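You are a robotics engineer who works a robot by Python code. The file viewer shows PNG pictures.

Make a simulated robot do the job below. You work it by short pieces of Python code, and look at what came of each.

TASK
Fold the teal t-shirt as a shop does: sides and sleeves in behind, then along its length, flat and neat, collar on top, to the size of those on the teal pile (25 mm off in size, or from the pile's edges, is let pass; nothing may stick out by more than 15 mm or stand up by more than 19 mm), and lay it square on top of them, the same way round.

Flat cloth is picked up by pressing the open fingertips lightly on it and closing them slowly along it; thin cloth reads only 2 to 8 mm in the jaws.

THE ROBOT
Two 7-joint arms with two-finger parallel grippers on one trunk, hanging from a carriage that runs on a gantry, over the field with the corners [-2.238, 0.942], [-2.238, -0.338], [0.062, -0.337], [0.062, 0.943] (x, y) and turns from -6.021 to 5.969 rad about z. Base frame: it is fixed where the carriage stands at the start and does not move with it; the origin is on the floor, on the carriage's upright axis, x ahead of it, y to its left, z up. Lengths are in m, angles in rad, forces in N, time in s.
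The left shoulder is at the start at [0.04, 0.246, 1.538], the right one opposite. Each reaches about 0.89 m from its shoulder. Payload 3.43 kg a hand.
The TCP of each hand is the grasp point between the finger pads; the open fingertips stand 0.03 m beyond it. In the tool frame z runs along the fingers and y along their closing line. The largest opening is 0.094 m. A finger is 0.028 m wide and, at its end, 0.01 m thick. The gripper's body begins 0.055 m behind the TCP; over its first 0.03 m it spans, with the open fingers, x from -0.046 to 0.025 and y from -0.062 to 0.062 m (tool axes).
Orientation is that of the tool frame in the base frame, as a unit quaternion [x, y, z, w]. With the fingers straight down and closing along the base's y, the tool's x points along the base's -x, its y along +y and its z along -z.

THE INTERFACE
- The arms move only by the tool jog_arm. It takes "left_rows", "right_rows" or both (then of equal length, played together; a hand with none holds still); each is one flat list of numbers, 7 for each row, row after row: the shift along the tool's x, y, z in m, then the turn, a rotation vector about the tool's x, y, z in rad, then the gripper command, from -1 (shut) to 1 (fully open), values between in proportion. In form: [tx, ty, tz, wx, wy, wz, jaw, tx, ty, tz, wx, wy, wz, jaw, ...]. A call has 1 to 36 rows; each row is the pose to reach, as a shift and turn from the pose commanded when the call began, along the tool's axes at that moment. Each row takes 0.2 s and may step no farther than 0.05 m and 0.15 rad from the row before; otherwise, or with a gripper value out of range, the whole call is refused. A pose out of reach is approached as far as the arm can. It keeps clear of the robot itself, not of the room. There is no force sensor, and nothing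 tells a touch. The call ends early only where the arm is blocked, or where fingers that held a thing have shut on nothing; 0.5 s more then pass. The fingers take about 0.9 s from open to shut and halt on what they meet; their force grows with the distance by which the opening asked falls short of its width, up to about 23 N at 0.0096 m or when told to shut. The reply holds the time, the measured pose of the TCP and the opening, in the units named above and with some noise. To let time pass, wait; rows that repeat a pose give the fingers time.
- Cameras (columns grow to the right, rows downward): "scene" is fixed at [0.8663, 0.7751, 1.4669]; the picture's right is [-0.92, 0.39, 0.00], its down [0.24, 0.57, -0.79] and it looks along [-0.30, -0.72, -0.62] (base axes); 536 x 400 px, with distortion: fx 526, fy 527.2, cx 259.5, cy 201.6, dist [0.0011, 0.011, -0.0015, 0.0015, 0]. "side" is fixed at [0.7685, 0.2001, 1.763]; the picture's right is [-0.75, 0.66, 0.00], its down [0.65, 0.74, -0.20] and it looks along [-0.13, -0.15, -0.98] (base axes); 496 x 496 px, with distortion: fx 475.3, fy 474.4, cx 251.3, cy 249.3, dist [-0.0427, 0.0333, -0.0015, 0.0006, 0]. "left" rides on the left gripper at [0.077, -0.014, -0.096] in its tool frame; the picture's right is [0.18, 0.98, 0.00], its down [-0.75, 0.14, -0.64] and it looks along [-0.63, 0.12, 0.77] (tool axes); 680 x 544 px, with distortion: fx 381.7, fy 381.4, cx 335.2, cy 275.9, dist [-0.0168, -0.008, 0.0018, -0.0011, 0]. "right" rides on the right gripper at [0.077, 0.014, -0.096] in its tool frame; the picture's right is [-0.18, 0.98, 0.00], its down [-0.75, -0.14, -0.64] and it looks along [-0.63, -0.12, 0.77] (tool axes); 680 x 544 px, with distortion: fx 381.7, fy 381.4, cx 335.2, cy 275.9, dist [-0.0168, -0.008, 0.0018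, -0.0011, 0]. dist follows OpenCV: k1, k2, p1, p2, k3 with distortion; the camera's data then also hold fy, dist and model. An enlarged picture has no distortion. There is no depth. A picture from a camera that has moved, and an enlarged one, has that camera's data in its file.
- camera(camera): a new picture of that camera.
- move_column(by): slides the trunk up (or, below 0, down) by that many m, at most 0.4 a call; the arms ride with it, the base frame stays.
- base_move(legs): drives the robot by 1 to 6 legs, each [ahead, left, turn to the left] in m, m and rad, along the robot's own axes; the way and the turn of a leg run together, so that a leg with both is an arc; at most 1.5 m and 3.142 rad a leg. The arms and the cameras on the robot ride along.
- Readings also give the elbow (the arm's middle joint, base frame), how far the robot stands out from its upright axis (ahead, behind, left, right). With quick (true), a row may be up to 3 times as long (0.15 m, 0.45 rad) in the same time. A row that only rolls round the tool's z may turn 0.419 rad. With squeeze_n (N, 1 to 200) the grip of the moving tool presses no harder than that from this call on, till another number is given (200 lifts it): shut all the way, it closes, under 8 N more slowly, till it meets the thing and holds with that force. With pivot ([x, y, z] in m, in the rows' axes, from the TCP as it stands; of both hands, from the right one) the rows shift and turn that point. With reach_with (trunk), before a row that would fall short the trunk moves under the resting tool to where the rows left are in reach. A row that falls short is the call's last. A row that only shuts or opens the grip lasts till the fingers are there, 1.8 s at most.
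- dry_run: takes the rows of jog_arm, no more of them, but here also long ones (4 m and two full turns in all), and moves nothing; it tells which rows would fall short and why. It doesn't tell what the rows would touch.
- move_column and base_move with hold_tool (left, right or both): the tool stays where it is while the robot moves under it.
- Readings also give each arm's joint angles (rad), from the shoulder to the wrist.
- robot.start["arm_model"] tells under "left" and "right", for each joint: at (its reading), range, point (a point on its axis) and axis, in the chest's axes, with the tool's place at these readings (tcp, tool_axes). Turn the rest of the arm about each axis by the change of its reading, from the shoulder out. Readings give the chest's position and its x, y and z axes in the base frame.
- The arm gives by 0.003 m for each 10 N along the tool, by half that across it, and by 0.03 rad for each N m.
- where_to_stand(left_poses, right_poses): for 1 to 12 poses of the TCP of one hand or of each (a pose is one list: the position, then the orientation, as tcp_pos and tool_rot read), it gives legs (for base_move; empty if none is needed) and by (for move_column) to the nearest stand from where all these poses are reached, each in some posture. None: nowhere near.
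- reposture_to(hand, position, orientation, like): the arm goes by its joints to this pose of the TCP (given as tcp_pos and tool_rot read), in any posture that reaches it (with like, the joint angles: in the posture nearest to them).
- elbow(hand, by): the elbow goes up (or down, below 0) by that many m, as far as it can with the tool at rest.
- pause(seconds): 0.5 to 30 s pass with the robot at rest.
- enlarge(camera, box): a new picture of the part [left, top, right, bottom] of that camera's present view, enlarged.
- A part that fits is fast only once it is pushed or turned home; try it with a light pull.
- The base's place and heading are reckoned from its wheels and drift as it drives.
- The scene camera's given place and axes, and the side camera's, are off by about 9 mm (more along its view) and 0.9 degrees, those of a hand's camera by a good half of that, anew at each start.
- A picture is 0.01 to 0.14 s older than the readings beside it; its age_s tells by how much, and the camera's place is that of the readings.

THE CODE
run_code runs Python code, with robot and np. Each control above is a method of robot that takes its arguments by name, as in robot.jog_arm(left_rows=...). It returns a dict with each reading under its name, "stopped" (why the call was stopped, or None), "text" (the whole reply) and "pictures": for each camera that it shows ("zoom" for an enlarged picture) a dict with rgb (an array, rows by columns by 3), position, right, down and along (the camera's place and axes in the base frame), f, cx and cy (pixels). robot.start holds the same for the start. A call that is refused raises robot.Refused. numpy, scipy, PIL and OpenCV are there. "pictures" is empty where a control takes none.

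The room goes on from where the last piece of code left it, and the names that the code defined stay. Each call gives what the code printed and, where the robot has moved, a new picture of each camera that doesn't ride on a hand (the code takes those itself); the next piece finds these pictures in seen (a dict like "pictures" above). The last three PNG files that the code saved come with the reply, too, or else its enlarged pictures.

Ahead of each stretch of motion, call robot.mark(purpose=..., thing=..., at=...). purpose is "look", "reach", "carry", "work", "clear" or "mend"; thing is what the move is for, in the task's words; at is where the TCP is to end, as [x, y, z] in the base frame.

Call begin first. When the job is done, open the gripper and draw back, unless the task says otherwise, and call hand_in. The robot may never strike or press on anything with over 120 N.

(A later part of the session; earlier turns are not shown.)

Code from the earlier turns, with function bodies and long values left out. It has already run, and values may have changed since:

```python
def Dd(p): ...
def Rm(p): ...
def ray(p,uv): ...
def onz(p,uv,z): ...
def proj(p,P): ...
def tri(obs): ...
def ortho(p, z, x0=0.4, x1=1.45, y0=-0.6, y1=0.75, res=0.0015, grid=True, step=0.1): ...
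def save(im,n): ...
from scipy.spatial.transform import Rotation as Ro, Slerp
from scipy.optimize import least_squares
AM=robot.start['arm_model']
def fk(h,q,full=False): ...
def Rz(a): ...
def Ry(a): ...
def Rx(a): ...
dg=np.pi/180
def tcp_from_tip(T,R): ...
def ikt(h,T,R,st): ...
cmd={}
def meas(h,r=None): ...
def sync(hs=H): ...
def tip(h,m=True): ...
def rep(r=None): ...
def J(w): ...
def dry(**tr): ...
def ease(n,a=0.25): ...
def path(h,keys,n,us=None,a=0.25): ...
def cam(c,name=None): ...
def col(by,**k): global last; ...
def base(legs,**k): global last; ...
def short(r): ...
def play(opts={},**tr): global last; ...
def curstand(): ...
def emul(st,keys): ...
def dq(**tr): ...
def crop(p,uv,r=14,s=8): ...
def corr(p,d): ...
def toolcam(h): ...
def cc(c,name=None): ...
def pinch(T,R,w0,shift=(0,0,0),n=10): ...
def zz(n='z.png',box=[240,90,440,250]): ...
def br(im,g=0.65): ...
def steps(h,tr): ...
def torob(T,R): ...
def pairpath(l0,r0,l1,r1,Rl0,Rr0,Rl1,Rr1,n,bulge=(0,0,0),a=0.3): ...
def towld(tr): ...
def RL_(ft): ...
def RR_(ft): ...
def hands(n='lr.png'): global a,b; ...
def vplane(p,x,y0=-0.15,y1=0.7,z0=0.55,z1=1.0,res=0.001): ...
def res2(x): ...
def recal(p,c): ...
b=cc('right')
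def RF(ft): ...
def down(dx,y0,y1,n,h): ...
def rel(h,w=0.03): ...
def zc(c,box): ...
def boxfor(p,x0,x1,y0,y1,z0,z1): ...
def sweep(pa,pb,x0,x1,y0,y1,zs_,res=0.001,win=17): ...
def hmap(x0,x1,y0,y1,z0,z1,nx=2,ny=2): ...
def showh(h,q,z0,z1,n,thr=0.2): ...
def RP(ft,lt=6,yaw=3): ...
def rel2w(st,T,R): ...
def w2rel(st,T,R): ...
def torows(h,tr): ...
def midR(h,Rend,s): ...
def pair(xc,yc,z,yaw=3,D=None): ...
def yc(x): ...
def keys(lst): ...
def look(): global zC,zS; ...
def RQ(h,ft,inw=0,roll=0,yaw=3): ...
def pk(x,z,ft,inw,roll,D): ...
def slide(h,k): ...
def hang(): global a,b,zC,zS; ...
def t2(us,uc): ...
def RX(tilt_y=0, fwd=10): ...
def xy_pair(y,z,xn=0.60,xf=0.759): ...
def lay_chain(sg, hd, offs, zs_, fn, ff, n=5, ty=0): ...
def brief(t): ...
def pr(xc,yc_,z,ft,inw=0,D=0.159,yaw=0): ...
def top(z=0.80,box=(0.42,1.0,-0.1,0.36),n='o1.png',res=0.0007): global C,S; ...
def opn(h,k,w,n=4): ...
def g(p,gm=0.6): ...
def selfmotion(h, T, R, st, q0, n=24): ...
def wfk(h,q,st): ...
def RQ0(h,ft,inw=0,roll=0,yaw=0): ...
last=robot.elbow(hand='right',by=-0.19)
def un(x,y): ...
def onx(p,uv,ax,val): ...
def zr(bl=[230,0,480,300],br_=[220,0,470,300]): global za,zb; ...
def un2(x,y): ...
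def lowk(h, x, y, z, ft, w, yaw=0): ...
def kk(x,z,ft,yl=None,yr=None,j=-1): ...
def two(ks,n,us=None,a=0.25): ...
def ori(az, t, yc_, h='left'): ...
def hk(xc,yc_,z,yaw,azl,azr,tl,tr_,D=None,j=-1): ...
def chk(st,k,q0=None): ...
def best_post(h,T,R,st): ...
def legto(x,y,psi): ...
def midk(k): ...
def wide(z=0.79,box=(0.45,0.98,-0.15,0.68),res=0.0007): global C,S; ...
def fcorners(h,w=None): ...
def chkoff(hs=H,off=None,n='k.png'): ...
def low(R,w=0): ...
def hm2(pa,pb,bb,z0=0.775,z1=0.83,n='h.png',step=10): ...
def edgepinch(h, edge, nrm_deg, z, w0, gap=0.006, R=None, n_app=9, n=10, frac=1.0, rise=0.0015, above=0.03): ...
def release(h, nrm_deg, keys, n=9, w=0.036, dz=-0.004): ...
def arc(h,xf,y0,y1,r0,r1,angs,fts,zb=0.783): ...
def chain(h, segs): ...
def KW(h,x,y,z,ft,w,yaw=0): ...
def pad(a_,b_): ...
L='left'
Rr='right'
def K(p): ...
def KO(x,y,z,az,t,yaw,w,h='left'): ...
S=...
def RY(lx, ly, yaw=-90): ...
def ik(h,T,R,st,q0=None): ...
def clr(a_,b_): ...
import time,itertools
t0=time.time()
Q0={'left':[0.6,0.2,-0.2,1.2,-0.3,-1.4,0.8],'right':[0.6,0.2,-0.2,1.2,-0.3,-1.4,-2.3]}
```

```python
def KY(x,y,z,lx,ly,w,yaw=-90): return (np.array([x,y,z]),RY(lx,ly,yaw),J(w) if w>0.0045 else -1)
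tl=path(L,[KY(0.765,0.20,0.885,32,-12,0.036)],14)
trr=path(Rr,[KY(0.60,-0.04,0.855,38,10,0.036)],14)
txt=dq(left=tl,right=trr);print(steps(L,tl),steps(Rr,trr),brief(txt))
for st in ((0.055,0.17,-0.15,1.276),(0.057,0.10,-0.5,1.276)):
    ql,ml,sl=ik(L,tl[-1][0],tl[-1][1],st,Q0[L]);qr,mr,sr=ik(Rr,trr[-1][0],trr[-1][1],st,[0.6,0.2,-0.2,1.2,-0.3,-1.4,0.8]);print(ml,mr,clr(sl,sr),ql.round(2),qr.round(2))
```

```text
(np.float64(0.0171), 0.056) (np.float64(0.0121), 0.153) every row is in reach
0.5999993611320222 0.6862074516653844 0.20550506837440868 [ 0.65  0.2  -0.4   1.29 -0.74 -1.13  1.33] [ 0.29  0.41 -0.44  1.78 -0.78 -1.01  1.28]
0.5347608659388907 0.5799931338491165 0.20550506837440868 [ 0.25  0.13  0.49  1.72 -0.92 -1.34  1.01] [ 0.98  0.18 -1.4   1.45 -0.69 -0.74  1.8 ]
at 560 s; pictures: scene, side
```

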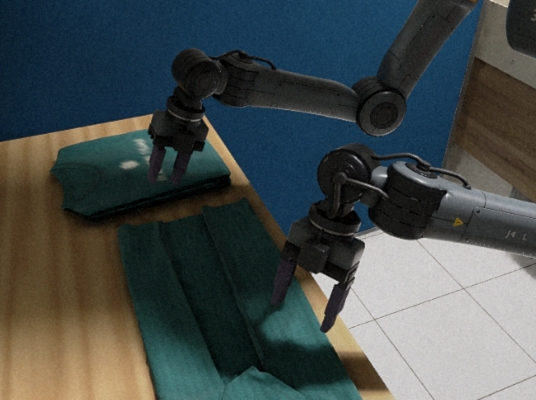

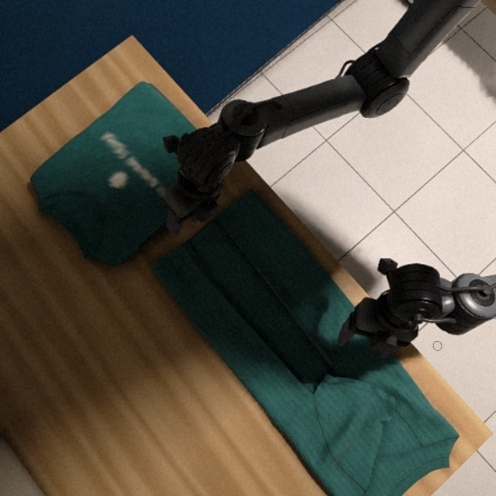

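```python
tl=path(L,[KY(0.765,0.20,0.885,32,-12,0.036)],16)
trr=path(Rr,[KY(0.60,-0.04,0.855,36,10,0.036)],16)
txt=dq(left=tl,right=trr);print(steps(L,tl),steps(Rr,trr),brief(txt))
if 'every row' in txt:
    robot.mark(purpose='reach',thing='hem corners of the teal t-shirt',at=[0.60,-0.04,0.82])
    if play(left=tl,right=trr):
        base([legto(0.055,0.10,-0.5)],hold_tool='both')
    rep();hands()
    wide(0.79,(0.5,0.95,-0.15,0.68))
```

```text
(np.float64(0.015), 0.049) (np.float64(0.0105), 0.133) right hand : row 11, 12, 13, 14, 15, 16 (row 11: meet the robot's body; short by 0.01
at 560 s; pictures: scene, side
```

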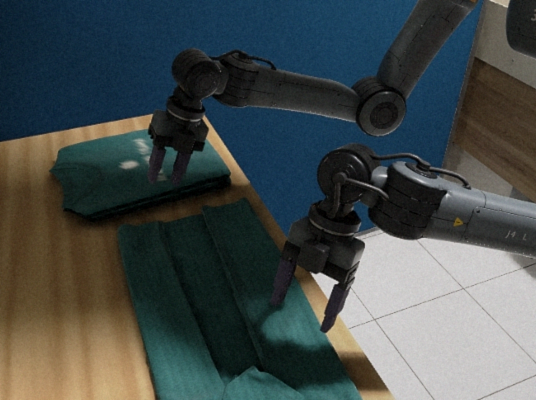

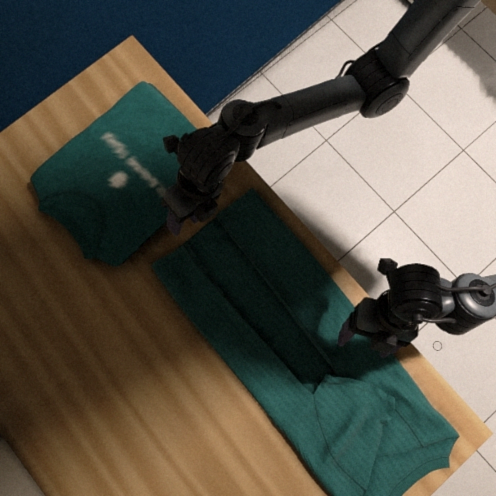

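```python
print(txt)
for k in (KY(0.64,-0.05,0.855,36,6,0.036),KY(0.62,-0.045,0.855,40,8,0.036),KY(0.62,-0.045,0.855,36,0,0.036,-60),KY(0.63,-0.045,0.86,36,10,0.036)):
    trr=path(Rr,[k],16);print(brief(dq(left=tl,right=trr)))
```

```text
right hand would fall short: row 11, 12, 13, 14, 15, 16 (row 11: the arm would meet the robot's body; short by 0.01 m and 0.14 rad; another posture of the arm reaches the last pose; with reach_with the robot looks for a place from which the rows are in reach)
every row is in reach
every row is in reach
every row is in reach
every row is in reach
at 560 s; pictures: scene, side
```

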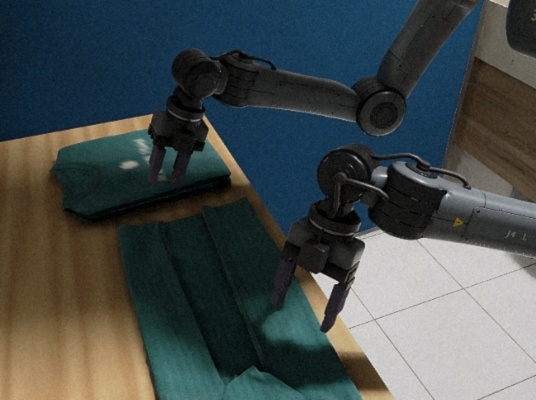

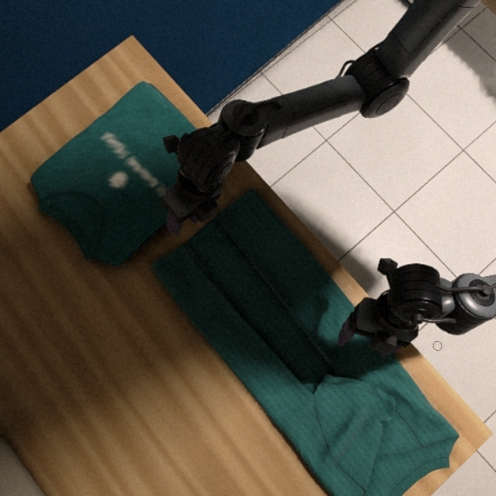

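```python
trr=path(Rr,[KY(0.63,-0.045,0.86,36,10,0.036)],16)
txt=dq(left=tl,right=trr);print(steps(L,tl),steps(Rr,trr),brief(txt))
if 'every row' in txt:
    robot.mark(purpose='reach',thing='hem corners of the teal t-shirt',at=[0.60,-0.04,0.82])
    if play(left=tl,right=trr):
        base([legto(0.055,0.10,-0.5)],hold_tool='both')
    rep();hands()
    wide(0.79,(0.5,0.95,-0.15,0.68))
```

```text
(np.float64(0.015), 0.049) (np.float64(0.008), 0.133) every row is in reach
base None
t 571.9 stopped None base [0.0505, 0.1033, -0.504] chest [0.0498, 0.1037, 1.2755] out [0.6, 0.09, 0.53, 0.31]
  left tip [0.7615 0.1966 0.8846] err [0. 0. 0.] rot err [0. 0. 0.] w 0.0356 q [0.239, 0.506, 0.187, 1.663, -1.166, -1.093, 1.637] el [0.374, 0.398, 0.998]
  right tip [ 0.625  -0.0474  0.8602] err [0. 0. 0.] rot err [0. 0. 0.] w 0.0364 q [0.415, -0.208, -0.557, 1.34, -0.312, -1.134, 0.492] el [0.144, -0.132, 0.986]
at 572 s; pictures: scene, side, lr.png, o1.png, c.png
```

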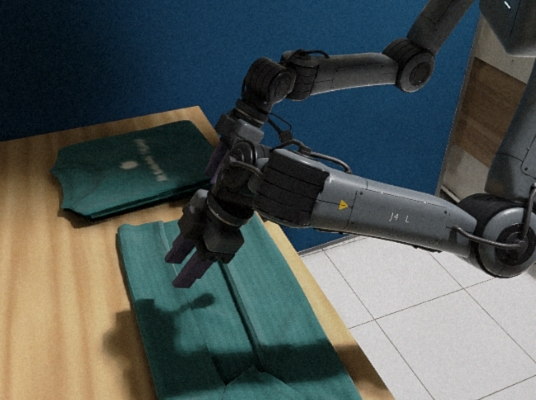

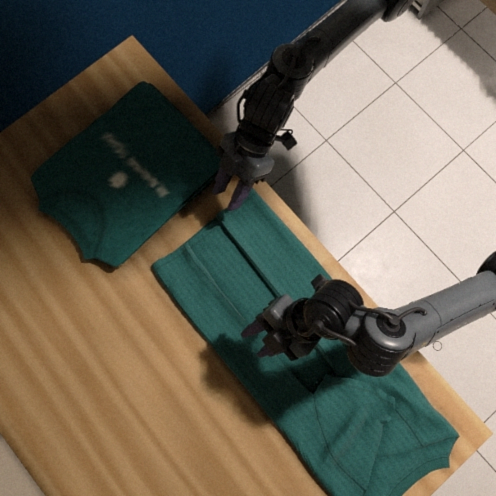

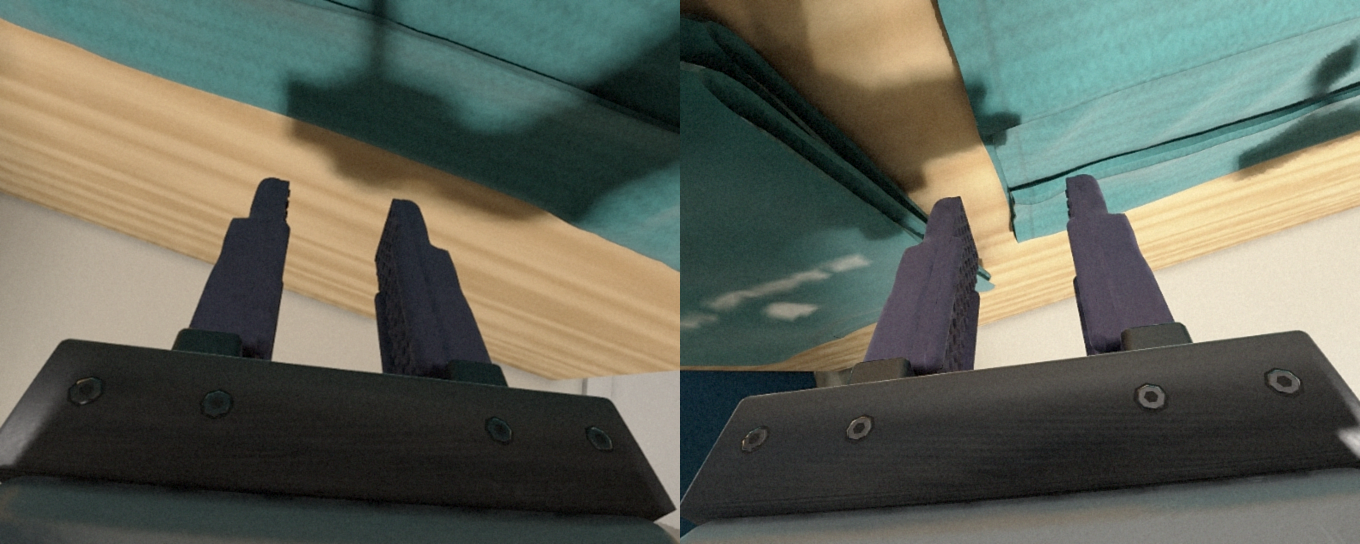

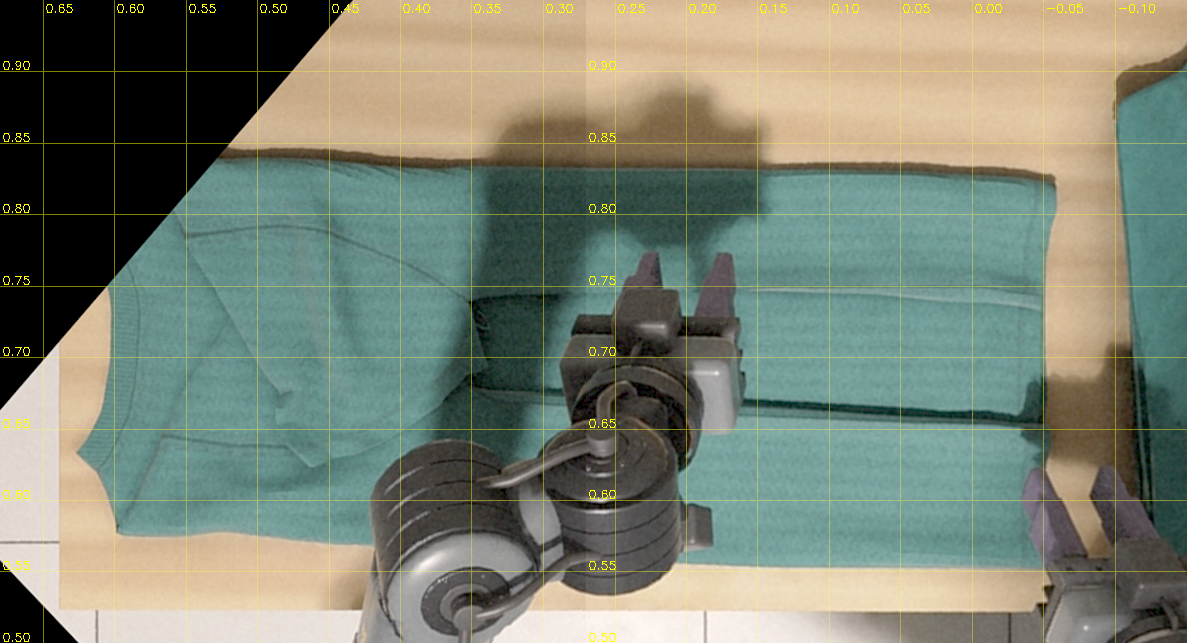

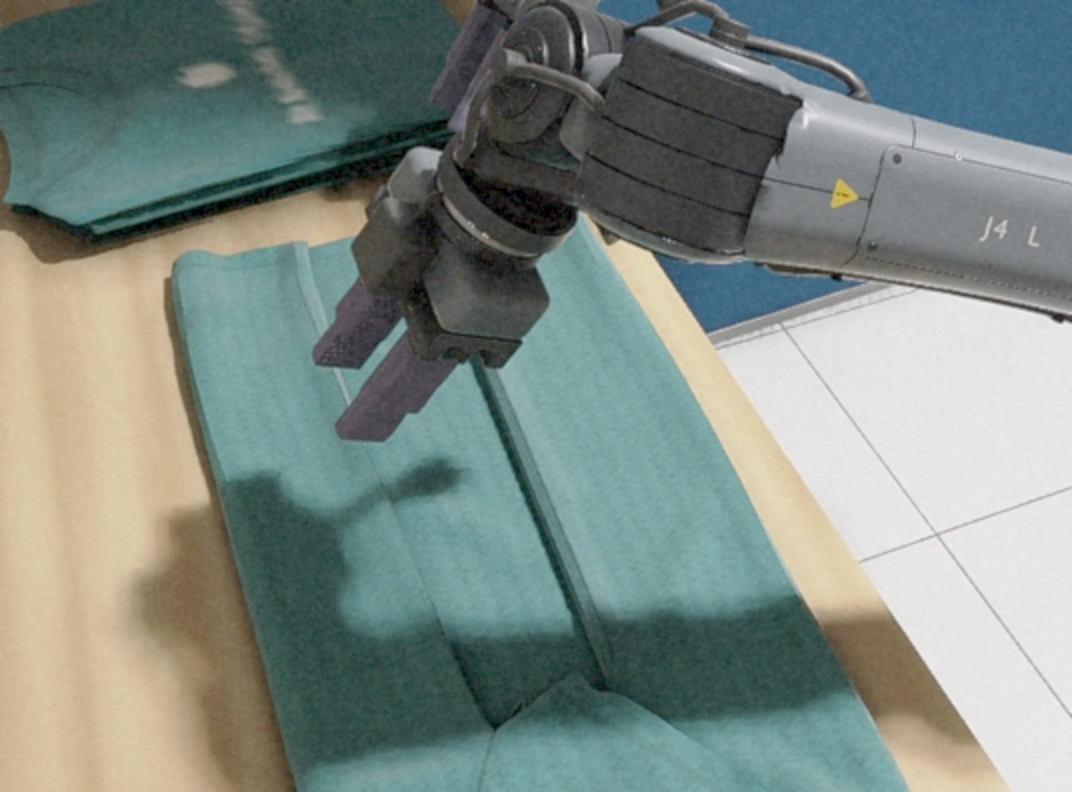

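```python
print('R cam hem',onz(b,[(940-680,2),(958-680,60),(975-680,120),(1008-680,192),(1017-680,240)],0.784).round(4).tolist())
pS=zc('side',boxfor(S,0.53,0.85,-0.09,0.0,0.785,0.785));save(br(ortho(pS,0.785,0.52,0.86,-0.12,0.04,0.0004,step=0.02),0.6),'o1.png')
save(br(ortho(b,0.785,0.52,0.86,-0.12,0.04,0.0004,step=0.02),0.6),'z.png')
def hempinch(h,x,ye,lx,ly=8,w0=0.036,gap=0.006,yaw=-90,zb=0.7792):
    R=RY(lx,ly,yaw);T=np.array([x,ye-gap+w0/2,zb+low(R,w0)])
    return T,R,pinch(T,R,w0,(0,w0/2-0.003,0),9)[1:]
Tn,Rn,pn=hempinch(Rr,0.598,-0.052,12)
Tf,Rf,pf=hempinch(L,0.780,-0.055,10)
print(Tn,Tf)
kh=KY(0.598,-0.012,0.803,26,30,0)
trr=chain(Rr,[([(Tn+[0.003,0,0.03],RY(16,8),J(0.036)),(Tn,Rn,J(0.036))],9),pn,([kh],6)])
print(len(trr),steps(Rr,trr),brief(dq(right=trr)))
tl=chain(L,[([(Tf+[0,0.09,0.085],RY(20,-2),J(0.036)),(Tf+[0,0.005,0.03],RY(12,6),J(0.036)),(Tf,Rf,J(0.036))],12),pf])
t2=[trr[-1]]*len(tl);print(len(tl),steps(L,tl),brief(dq(left=tl,right=t2)))
```

```text
R cam hem [[0.5936, -0.0498, 0.784], [0.6198, -0.0512, 0.784], [0.6588, -0.0542, 0.784], [0.7444, -0.0517, 0.784], [0.8441, -0.0604, 0.784]]
[ 0.598      -0.04        0.78472452] [ 0.78       -0.043       0.78435884]
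26 (np.float64(0.0112), 0.096) every row is in reach
23 (np.float64(0.0349), 0.058) left hand : row 12, 13, 14, 15, 16 (row 12: the arm is stretched; short by 0.008 m an
at 572 s; pictures: scene, side, o1.png, z.png
```

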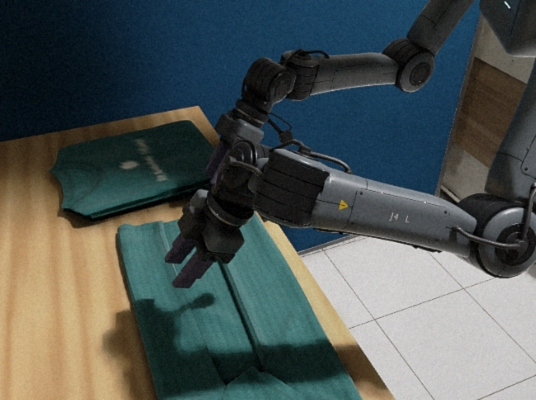

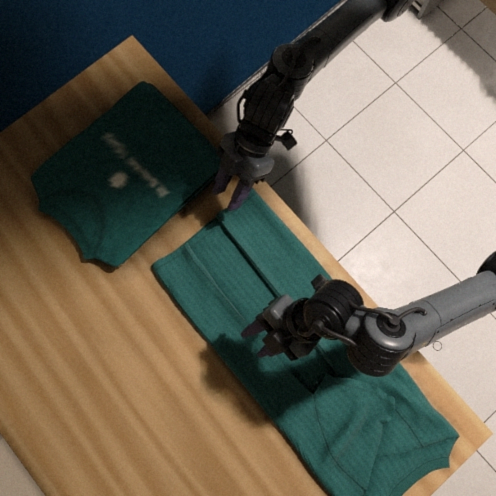

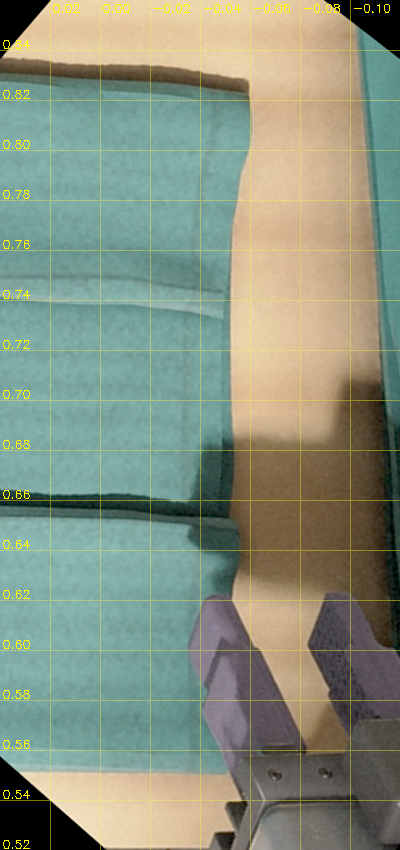

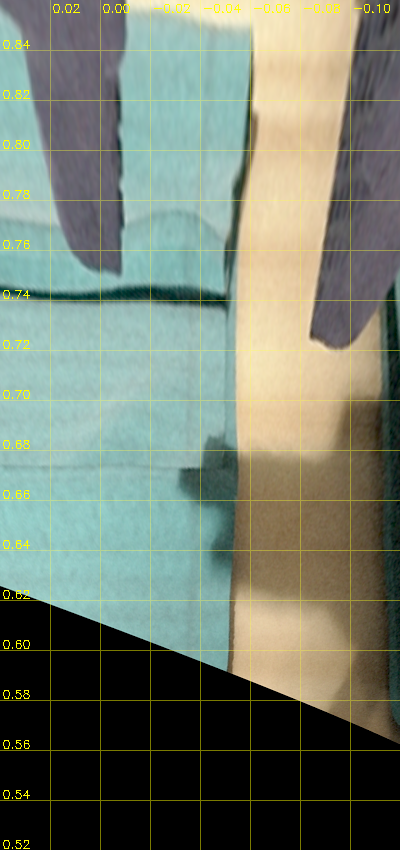

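```python
for lx in (13,15,18):
    Tf,Rf,pf=hempinch(L,0.779,-0.057,lx,7)
    tl=chain(L,[([(Tf+[0,0.09,0.085],RY(22,-2),J(0.036)),(Tf+[0,0.005,0.03],RY(lx+2,5),J(0.036)),(Tf,Rf,J(0.036))],12),pf])
    t2=[trr[-1]]*len(tl);txt=dq(left=tl,right=t2);print(lx,brief(txt))
    if 'every row' in txt: break
LXF=lx
trr=chain(Rr,[([(Tn+[0.003,0,0.03],RY(16,8),J(0.036)),(Tn,Rn,J(0.036))],9),pn+[pn[-1]]])
robot.mark(purpose='reach',thing='near hem corner of the teal t-shirt',at=list(tcp_from_tip(Tn,Rn)))
play(right=trr);rep()
if last['right_grip_width']>0.002:
    play(right=path(Rr,[kh],6));rep()
hands();pz1=zc('right',[230,90,450,270]);save(g(pz1,0.55),'z.png')
```

```text
13 every row is in reach
t 576.6 stopped None base [0.0505, 0.1033, -0.504] chest [0.05, 0.1033, 1.2752] out [0.6, 0.09, 0.53, 0.32]
  left tip [0.7618 0.1958 0.8847] err [ 0.3 -0.8  0.1] rot err [0. 0. 0.] w 0.0356 q [0.241, 0.506, 0.187, 1.663, -1.168, -1.094, 1.637] el [0.374, 0.398, 0.997]
  right tip [ 0.599  -0.0252  0.7867] err [ 0.9 -0.3  1.9] rot err [ 0.004 -0.001 -0.003] w 0.0043 q [0.693, -0.321, -0.529, 0.789, -0.728, -1.223, 0.845] el [0.218, -0.133, 1.049]
t 578.4 stopped None base [0.0505, 0.1033, -0.504] chest [0.0499, 0.1035, 1.2754] out [0.6, 0.09, 0.53, 0.32]
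  left tip [0.7617 0.1962 0.8848] err [ 0.2 -0.4  0.2] rot err [0. 0. 0.] w 0.0356 q [0.241, 0.506, 0.187, 1.663, -1.168, -1.094, 1.637] el [0.374, 0.398, 0.998]
  right tip [ 0.5976 -0.0121  0.8028] err [-0.4 -0.  -0.2] rot err [-0.005 -0.002  0.001] w 0.004 q [0.487, -0.225, -0.365, 1.052, -0.878, -0.915, 0.916] el [0.163, -0.143, 1.0]
at 579 s; pictures: scene, side, lr.png, z.png
```

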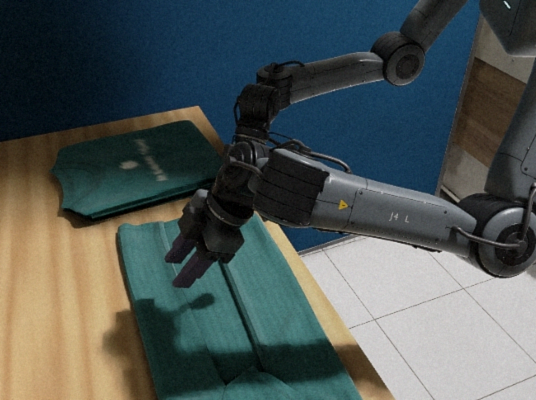

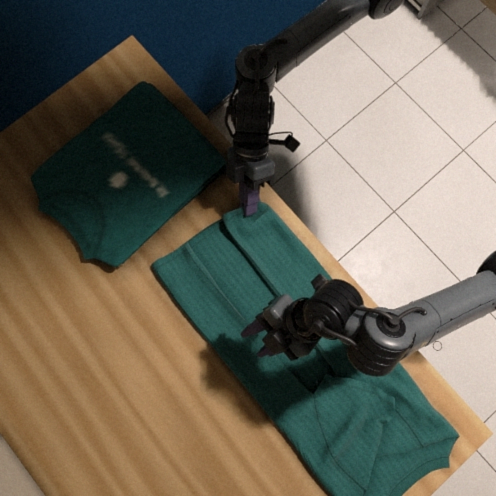

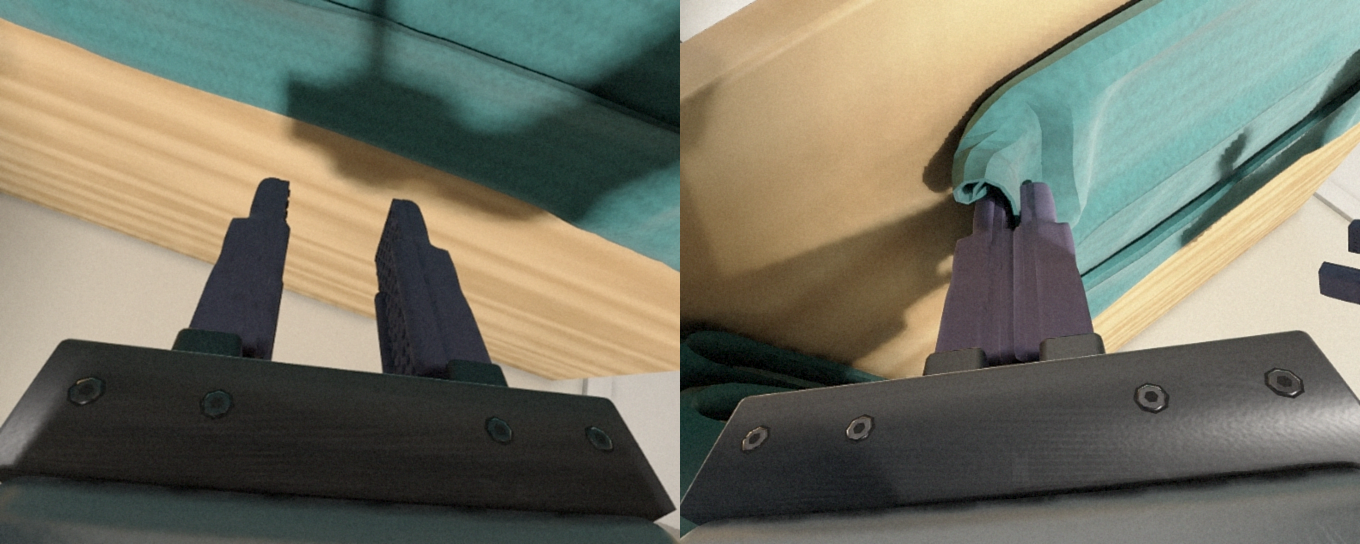

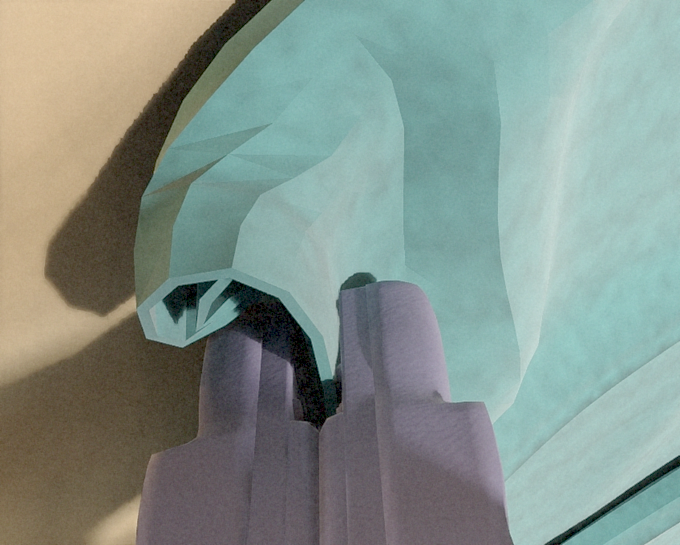

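```python
Tf,Rf,pf=hempinch(L,0.779,-0.057,13,7,w0=0.038)
tl=chain(L,[([(Tf+[0,0.09,0.085],RY(22,-2),J(0.038)),(Tf+[0,0.005,0.03],RY(15,5),J(0.038)),(Tf,Rf,J(0.038))],13),pf+[pf[-1]]])
txt=dq(left=tl);print(steps(L,tl),brief(txt))
if 'every row' in txt:
    robot.mark(purpose='reach',thing='far hem corner of the teal t-shirt',at=list(tcp_from_tip(Tf,Rf)))
    play(left=tl);rep()
    if last['left_grip_width']>0.002:
        kl=[KY(0.779,-0.016,0.812,15,8,0),KY(0.780,0.012,0.862,18,8,0)];kr=[KY(0.598,-0.008,0.82,28,30,0),KY(0.599,0.017,0.862,32,30,0)]
        tl=path(L,kl,8,[0.4,1]);trr=path(Rr,kr,8,[0.4,1]);txt=dq(left=tl,right=trr);print(brief(txt))
        if 'every row' in txt:
            robot.mark(purpose='work',thing='the teal t-shirt (fold along its length)',at=[0.69,0.56,0.83])
            play(left=tl,right=trr);rep()
    hands();zz()
```

```text
(np.float64(0.0322), 0.047) every row is in reach
t 587.1 stopped None base [0.0505, 0.1033, -0.504] chest [0.05, 0.1033, 1.2758] out [0.74, 0.09, 0.32, 0.32]
  left tip [ 0.7803 -0.0292  0.7867] err [ 1.1 -1.3  2.1] rot err [ 0.005 -0.004  0.   ] w 0.0054 q [0.979, 0.056, -0.429, 0.426, -0.424, -1.232, 1.129] el [0.467, 0.159, 1.11]
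  right tip [ 0.5982 -0.0127  0.8029] err [ 0.2 -0.6 -0.1] rot err [-0.005 -0.002  0.001] w 0.004 q [0.489, -0.225, -0.367, 1.049, -0.876, -0.913, 0.913] el [0.164, -0.143, 1.0]
every row is in reach
t 589.4 stopped None base [0.0505, 0.1033, -0.504] chest [0.0497, 0.1035, 1.2754] out [0.71, 0.09, 0.36, 0.31]
  left tip [0.78   0.0113 0.862 ] err [ 0.2 -0.6  0. ] rot err [-0.002  0.004  0.002] w 0.0047 q [0.785, 0.171, -0.258, 0.983, -0.681, -1.546, 1.269] el [0.455, 0.216, 1.06]
  right tip [0.5985 0.0164 0.8621] err [-0.5 -0.6  0.2] rot err [-0.001  0.002 -0.003] w 0.004 q [0.431, -0.215, -0.464, 1.292, -0.86, -0.96, 1.068] el [0.148, -0.136, 0.989]
at 590 s; pictures: scene, side, lr.png, z.png
```

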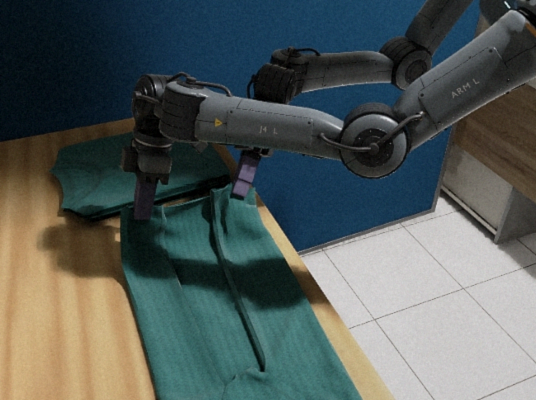

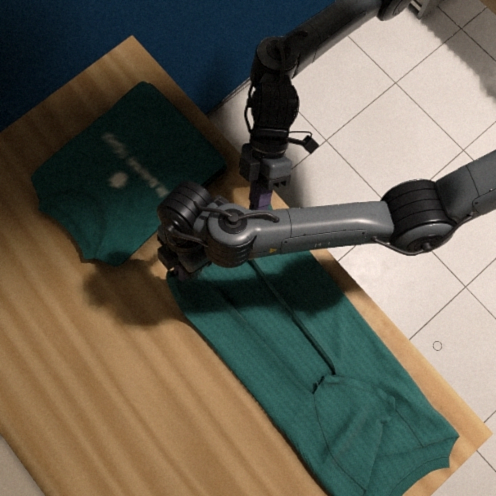

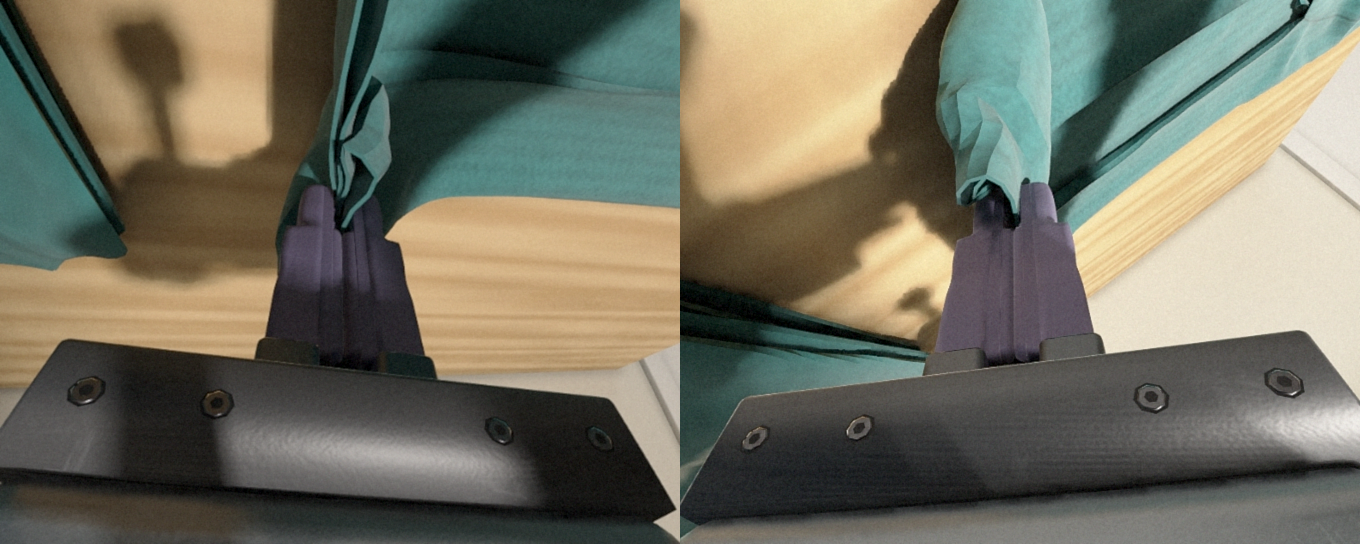

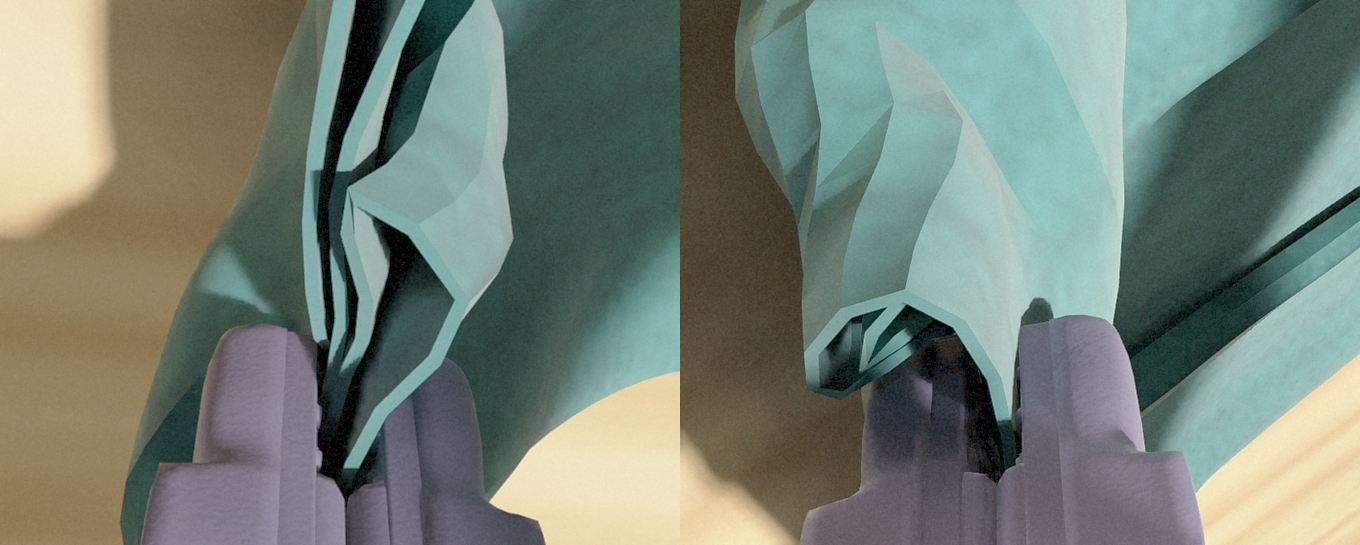

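```python
kl=[KY(0.782,0.058,0.93,22,5,0),KY(0.784,0.108,0.99,27,0,0)];kr=[KY(0.601,0.063,0.93,39,27,0),KY(0.603,0.113,0.99,46,23,0)]
tl=path(L,kl,9,[0.5,1]);trr=path(Rr,kr,9,[0.5,1]);txt=dq(left=tl,right=trr);print(steps(L,tl),brief(txt))
if 'every row' in txt:
    robot.mark(purpose='work',thing='the teal t-shirt (fold along its length)',at=[0.70,0.56,0.83])
    if play(left=tl,right=trr):
        bx,by,bp=last['robot x, y, heading']
        base([legto(0.056,by+0.30,bp)])
    rep();wide(0.79,(0.5,0.95,-0.15,0.68));hands()
```

```text
(np.float64(0.0233), 0.035) every row is in reach
base None
t 597.5 stopped None base [0.0625, 0.4052, -0.517] chest [0.059, 0.4045, 1.2755] out [0.66, 0.09, 0.42, 0.31]
  left tip [0.793  0.409  0.9898] err [0. 0. 0.] rot err [0. 0. 0.] w 0.0047 q [0.62, 0.086, 0.267, 1.559, -0.934, -1.803, 1.096] el [0.424, 0.525, 1.019]
  right tip [0.6118 0.4138 0.99  ] err [0. 0. 0.] rot err [0. 0. 0.] w 0.004 q [0.538, -0.206, -0.918, 1.578, -0.424, -1.141, 1.176] el [0.18, 0.162, 1.005]
at 600 s; pictures: scene, side, o1.png, c.png, lr.png
```

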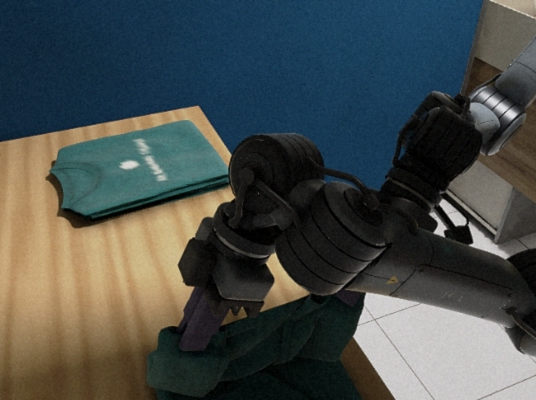

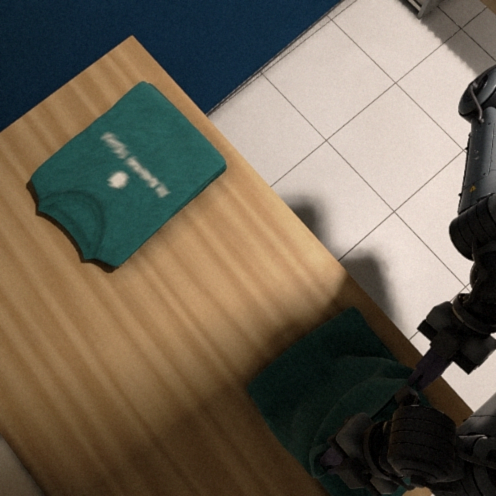

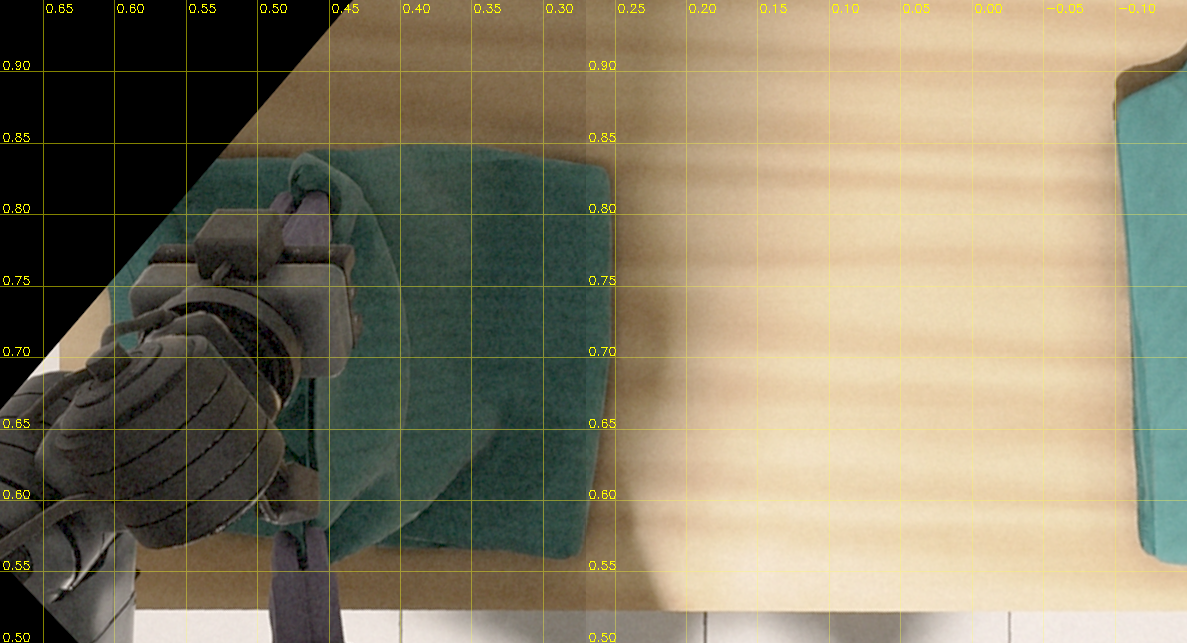

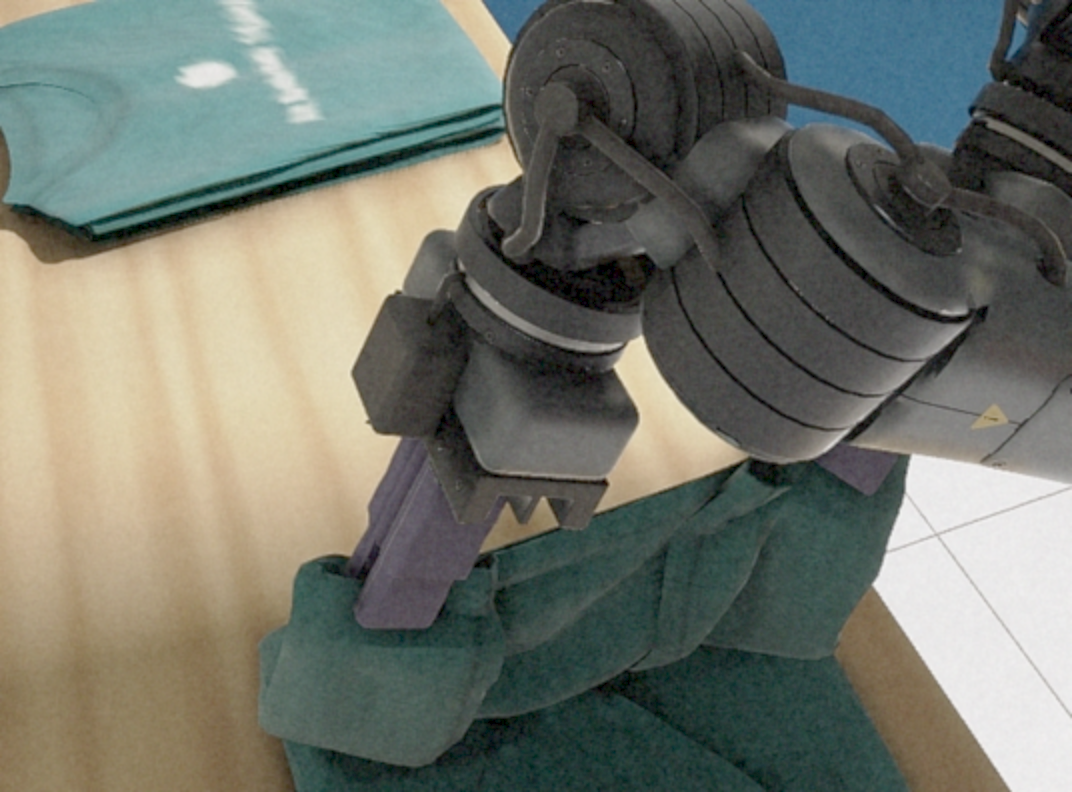

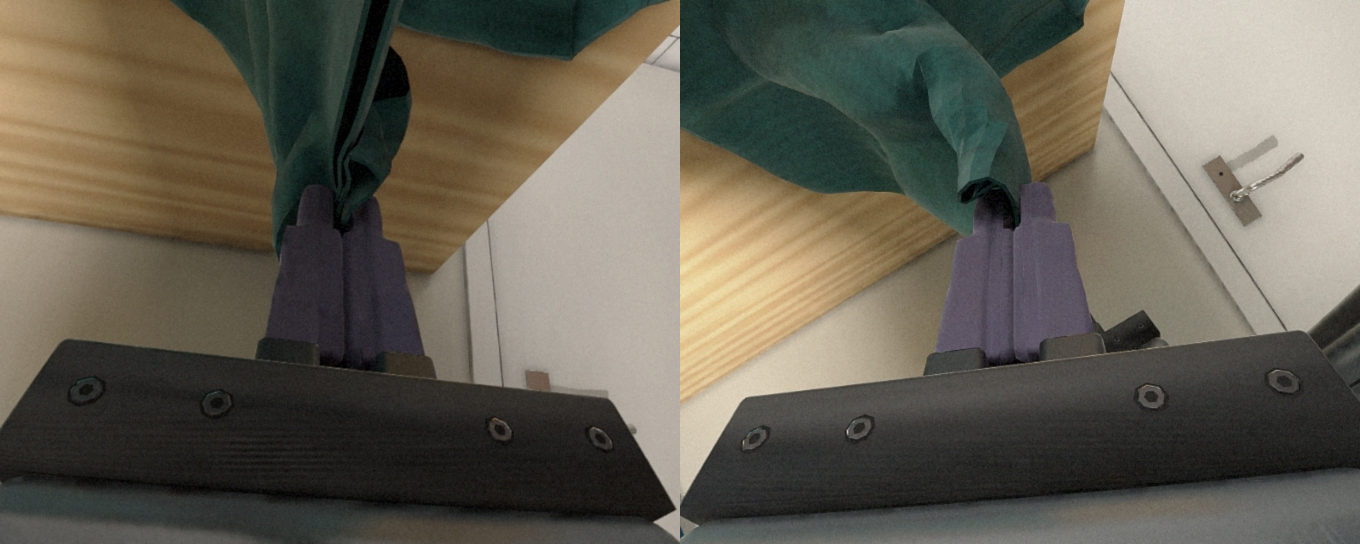

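```python
ql0=np.array(last['left_joint angles']);qr0=np.array(last['right_joint angles'])
for yb,psi in ((0.405,-0.517),(0.48,-0.517),(0.55,-0.517),(0.62,-0.517),(0.55,-0.35),(0.62,-0.4)):
    st=(0.058,yb,psi,1.276)
    ql,ml,sl=ik(L,tip(L),cmd[L][1],st,ql0);qr,mr,sr=ik(Rr,tip(Rr),cmd[Rr][1],st,qr0)
    s='%s %s now %.2f %.2f clr %.3f'%(yb,psi,ml,mr,clr(sl,sr))
    for lyl,lyr,lxr in ((-22,0,22),(-30,-10,25)):
        ql2,ml2,sl2=ik(L,(0.80,0.56,0.812),RY(10,lyl),st,ql);qr2,mr2,sr2=ik(Rr,(0.619,0.567,0.808),RY(lxr,lyr),st,qr)
        s+=' | end %.2f %.2f clr %.3f'%(ml2,mr2,clr(sl2,sr2))
    print(s)
```

```text
0.405 -0.517 now 0.25 0.34 clr 0.015 | end 0.45 -1.71 clr -0.081 | end 0.43 -2.14 clr -0.082
0.48 -0.517 now 0.28 0.52 clr 0.040 | end 0.38 -0.45 clr -0.080 | end 0.49 -0.77 clr -0.055
0.55 -0.517 now 0.33 0.60 clr 0.052 | end 0.33 -0.12 clr -0.044 | end 0.48 -0.17 clr -0.014
0.62 -0.517 now 0.47 0.50 clr 0.059 | end 0.56 0.05 clr 0.048 | end 0.52 0.04 clr 0.037
0.55 -0.35 now 0.41 0.51 clr 0.059 | end 0.56 0.09 clr 0.048 | end 0.53 0.05 clr 0.028
0.62 -0.4 now 0.35 0.47 clr 0.059 | end 0.57 0.20 clr 0.048 | end 0.55 0.17 clr 0.052
at 600 s; pictures: none, as the robot has not moved
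```

```python
robot.mark(purpose='work',thing='the teal t-shirt (fold along its length)',at=[0.70,0.56,0.83])
base([legto(0.054,0.62,-0.36)],hold_tool='both');rep()
kl=[KY(0.796,0.475,0.935,20,-10,0,-91),KY(0.799,0.527,0.872,14,-19,0,-92),KY(0.801,0.549,0.828,10,-25,0,-92)]
kr=[KY(0.614,0.480,0.935,38,12,0,-91),KY(0.616,0.533,0.872,29,2,0,-92),KY(0.617,0.556,0.826,22,-6,0,-92)]
us=[0.38,0.74,1]
tl=path(L,kl,14,us);trr=path(Rr,kr,14,us);txt=dq(left=tl,right=trr);print(steps(L,tl),steps(Rr,trr),brief(txt))
if 'every row' in txt:
    play(left=tl,right=trr);rep()
wide(0.795,(0.5,0.95,-0.15,0.68));hands()
```

```text
base None
t 604.9 stopped None base [0.0529, 0.6197, -0.351] chest [0.05, 0.6196, 1.2747] out [0.79, 0.09, 0.31, 0.31]
  left tip [0.7941 0.4091 0.9896] err [0. 0. 0.] rot err [0. 0. 0.] w 0.0047 q [1.189, -0.143, -0.515, 0.585, -0.49, -1.353, 1.26] el [0.45, 0.667, 1.175]
  right tip [0.6127 0.414  0.9904] err [0. 0. 0.] rot err [0. 0. 0.] w 0.004 q [0.41, -0.115, -0.08, 1.737, -1.178, -1.138, 1.211] el [0.17, 0.358, 0.979]
(np.float64(0.0222), 0.05) (np.float64(0.0216), 0.064) every row is in reach
t 608.3 stopped None base [0.0529, 0.6198, -0.351] chest [0.05, 0.6197, 1.2747] out [0.75, 0.09, 0.37, 0.31]
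  left tip [0.8008 0.5495 0.8279] err [-0.3  0.4 -0.1] rot err [ 0.002 -0.002  0.001] w 0.0047 q [0.906, 0.096, 0.07, 0.555, -0.796, -1.033, 1.014] el [0.452, 0.771, 1.091]
  right tip [0.6165 0.5559 0.826 ] err [-0.6 -0.2 -0.1] rot err [ 0.002 -0.003  0.003] w 0.004 q [0.674, -0.194, -0.862, 1.107, -0.583, -1.365, 1.119] el [0.24, 0.382, 1.031]
at 609 s; pictures: scene, side, o1.png, c.png, lr.png
```

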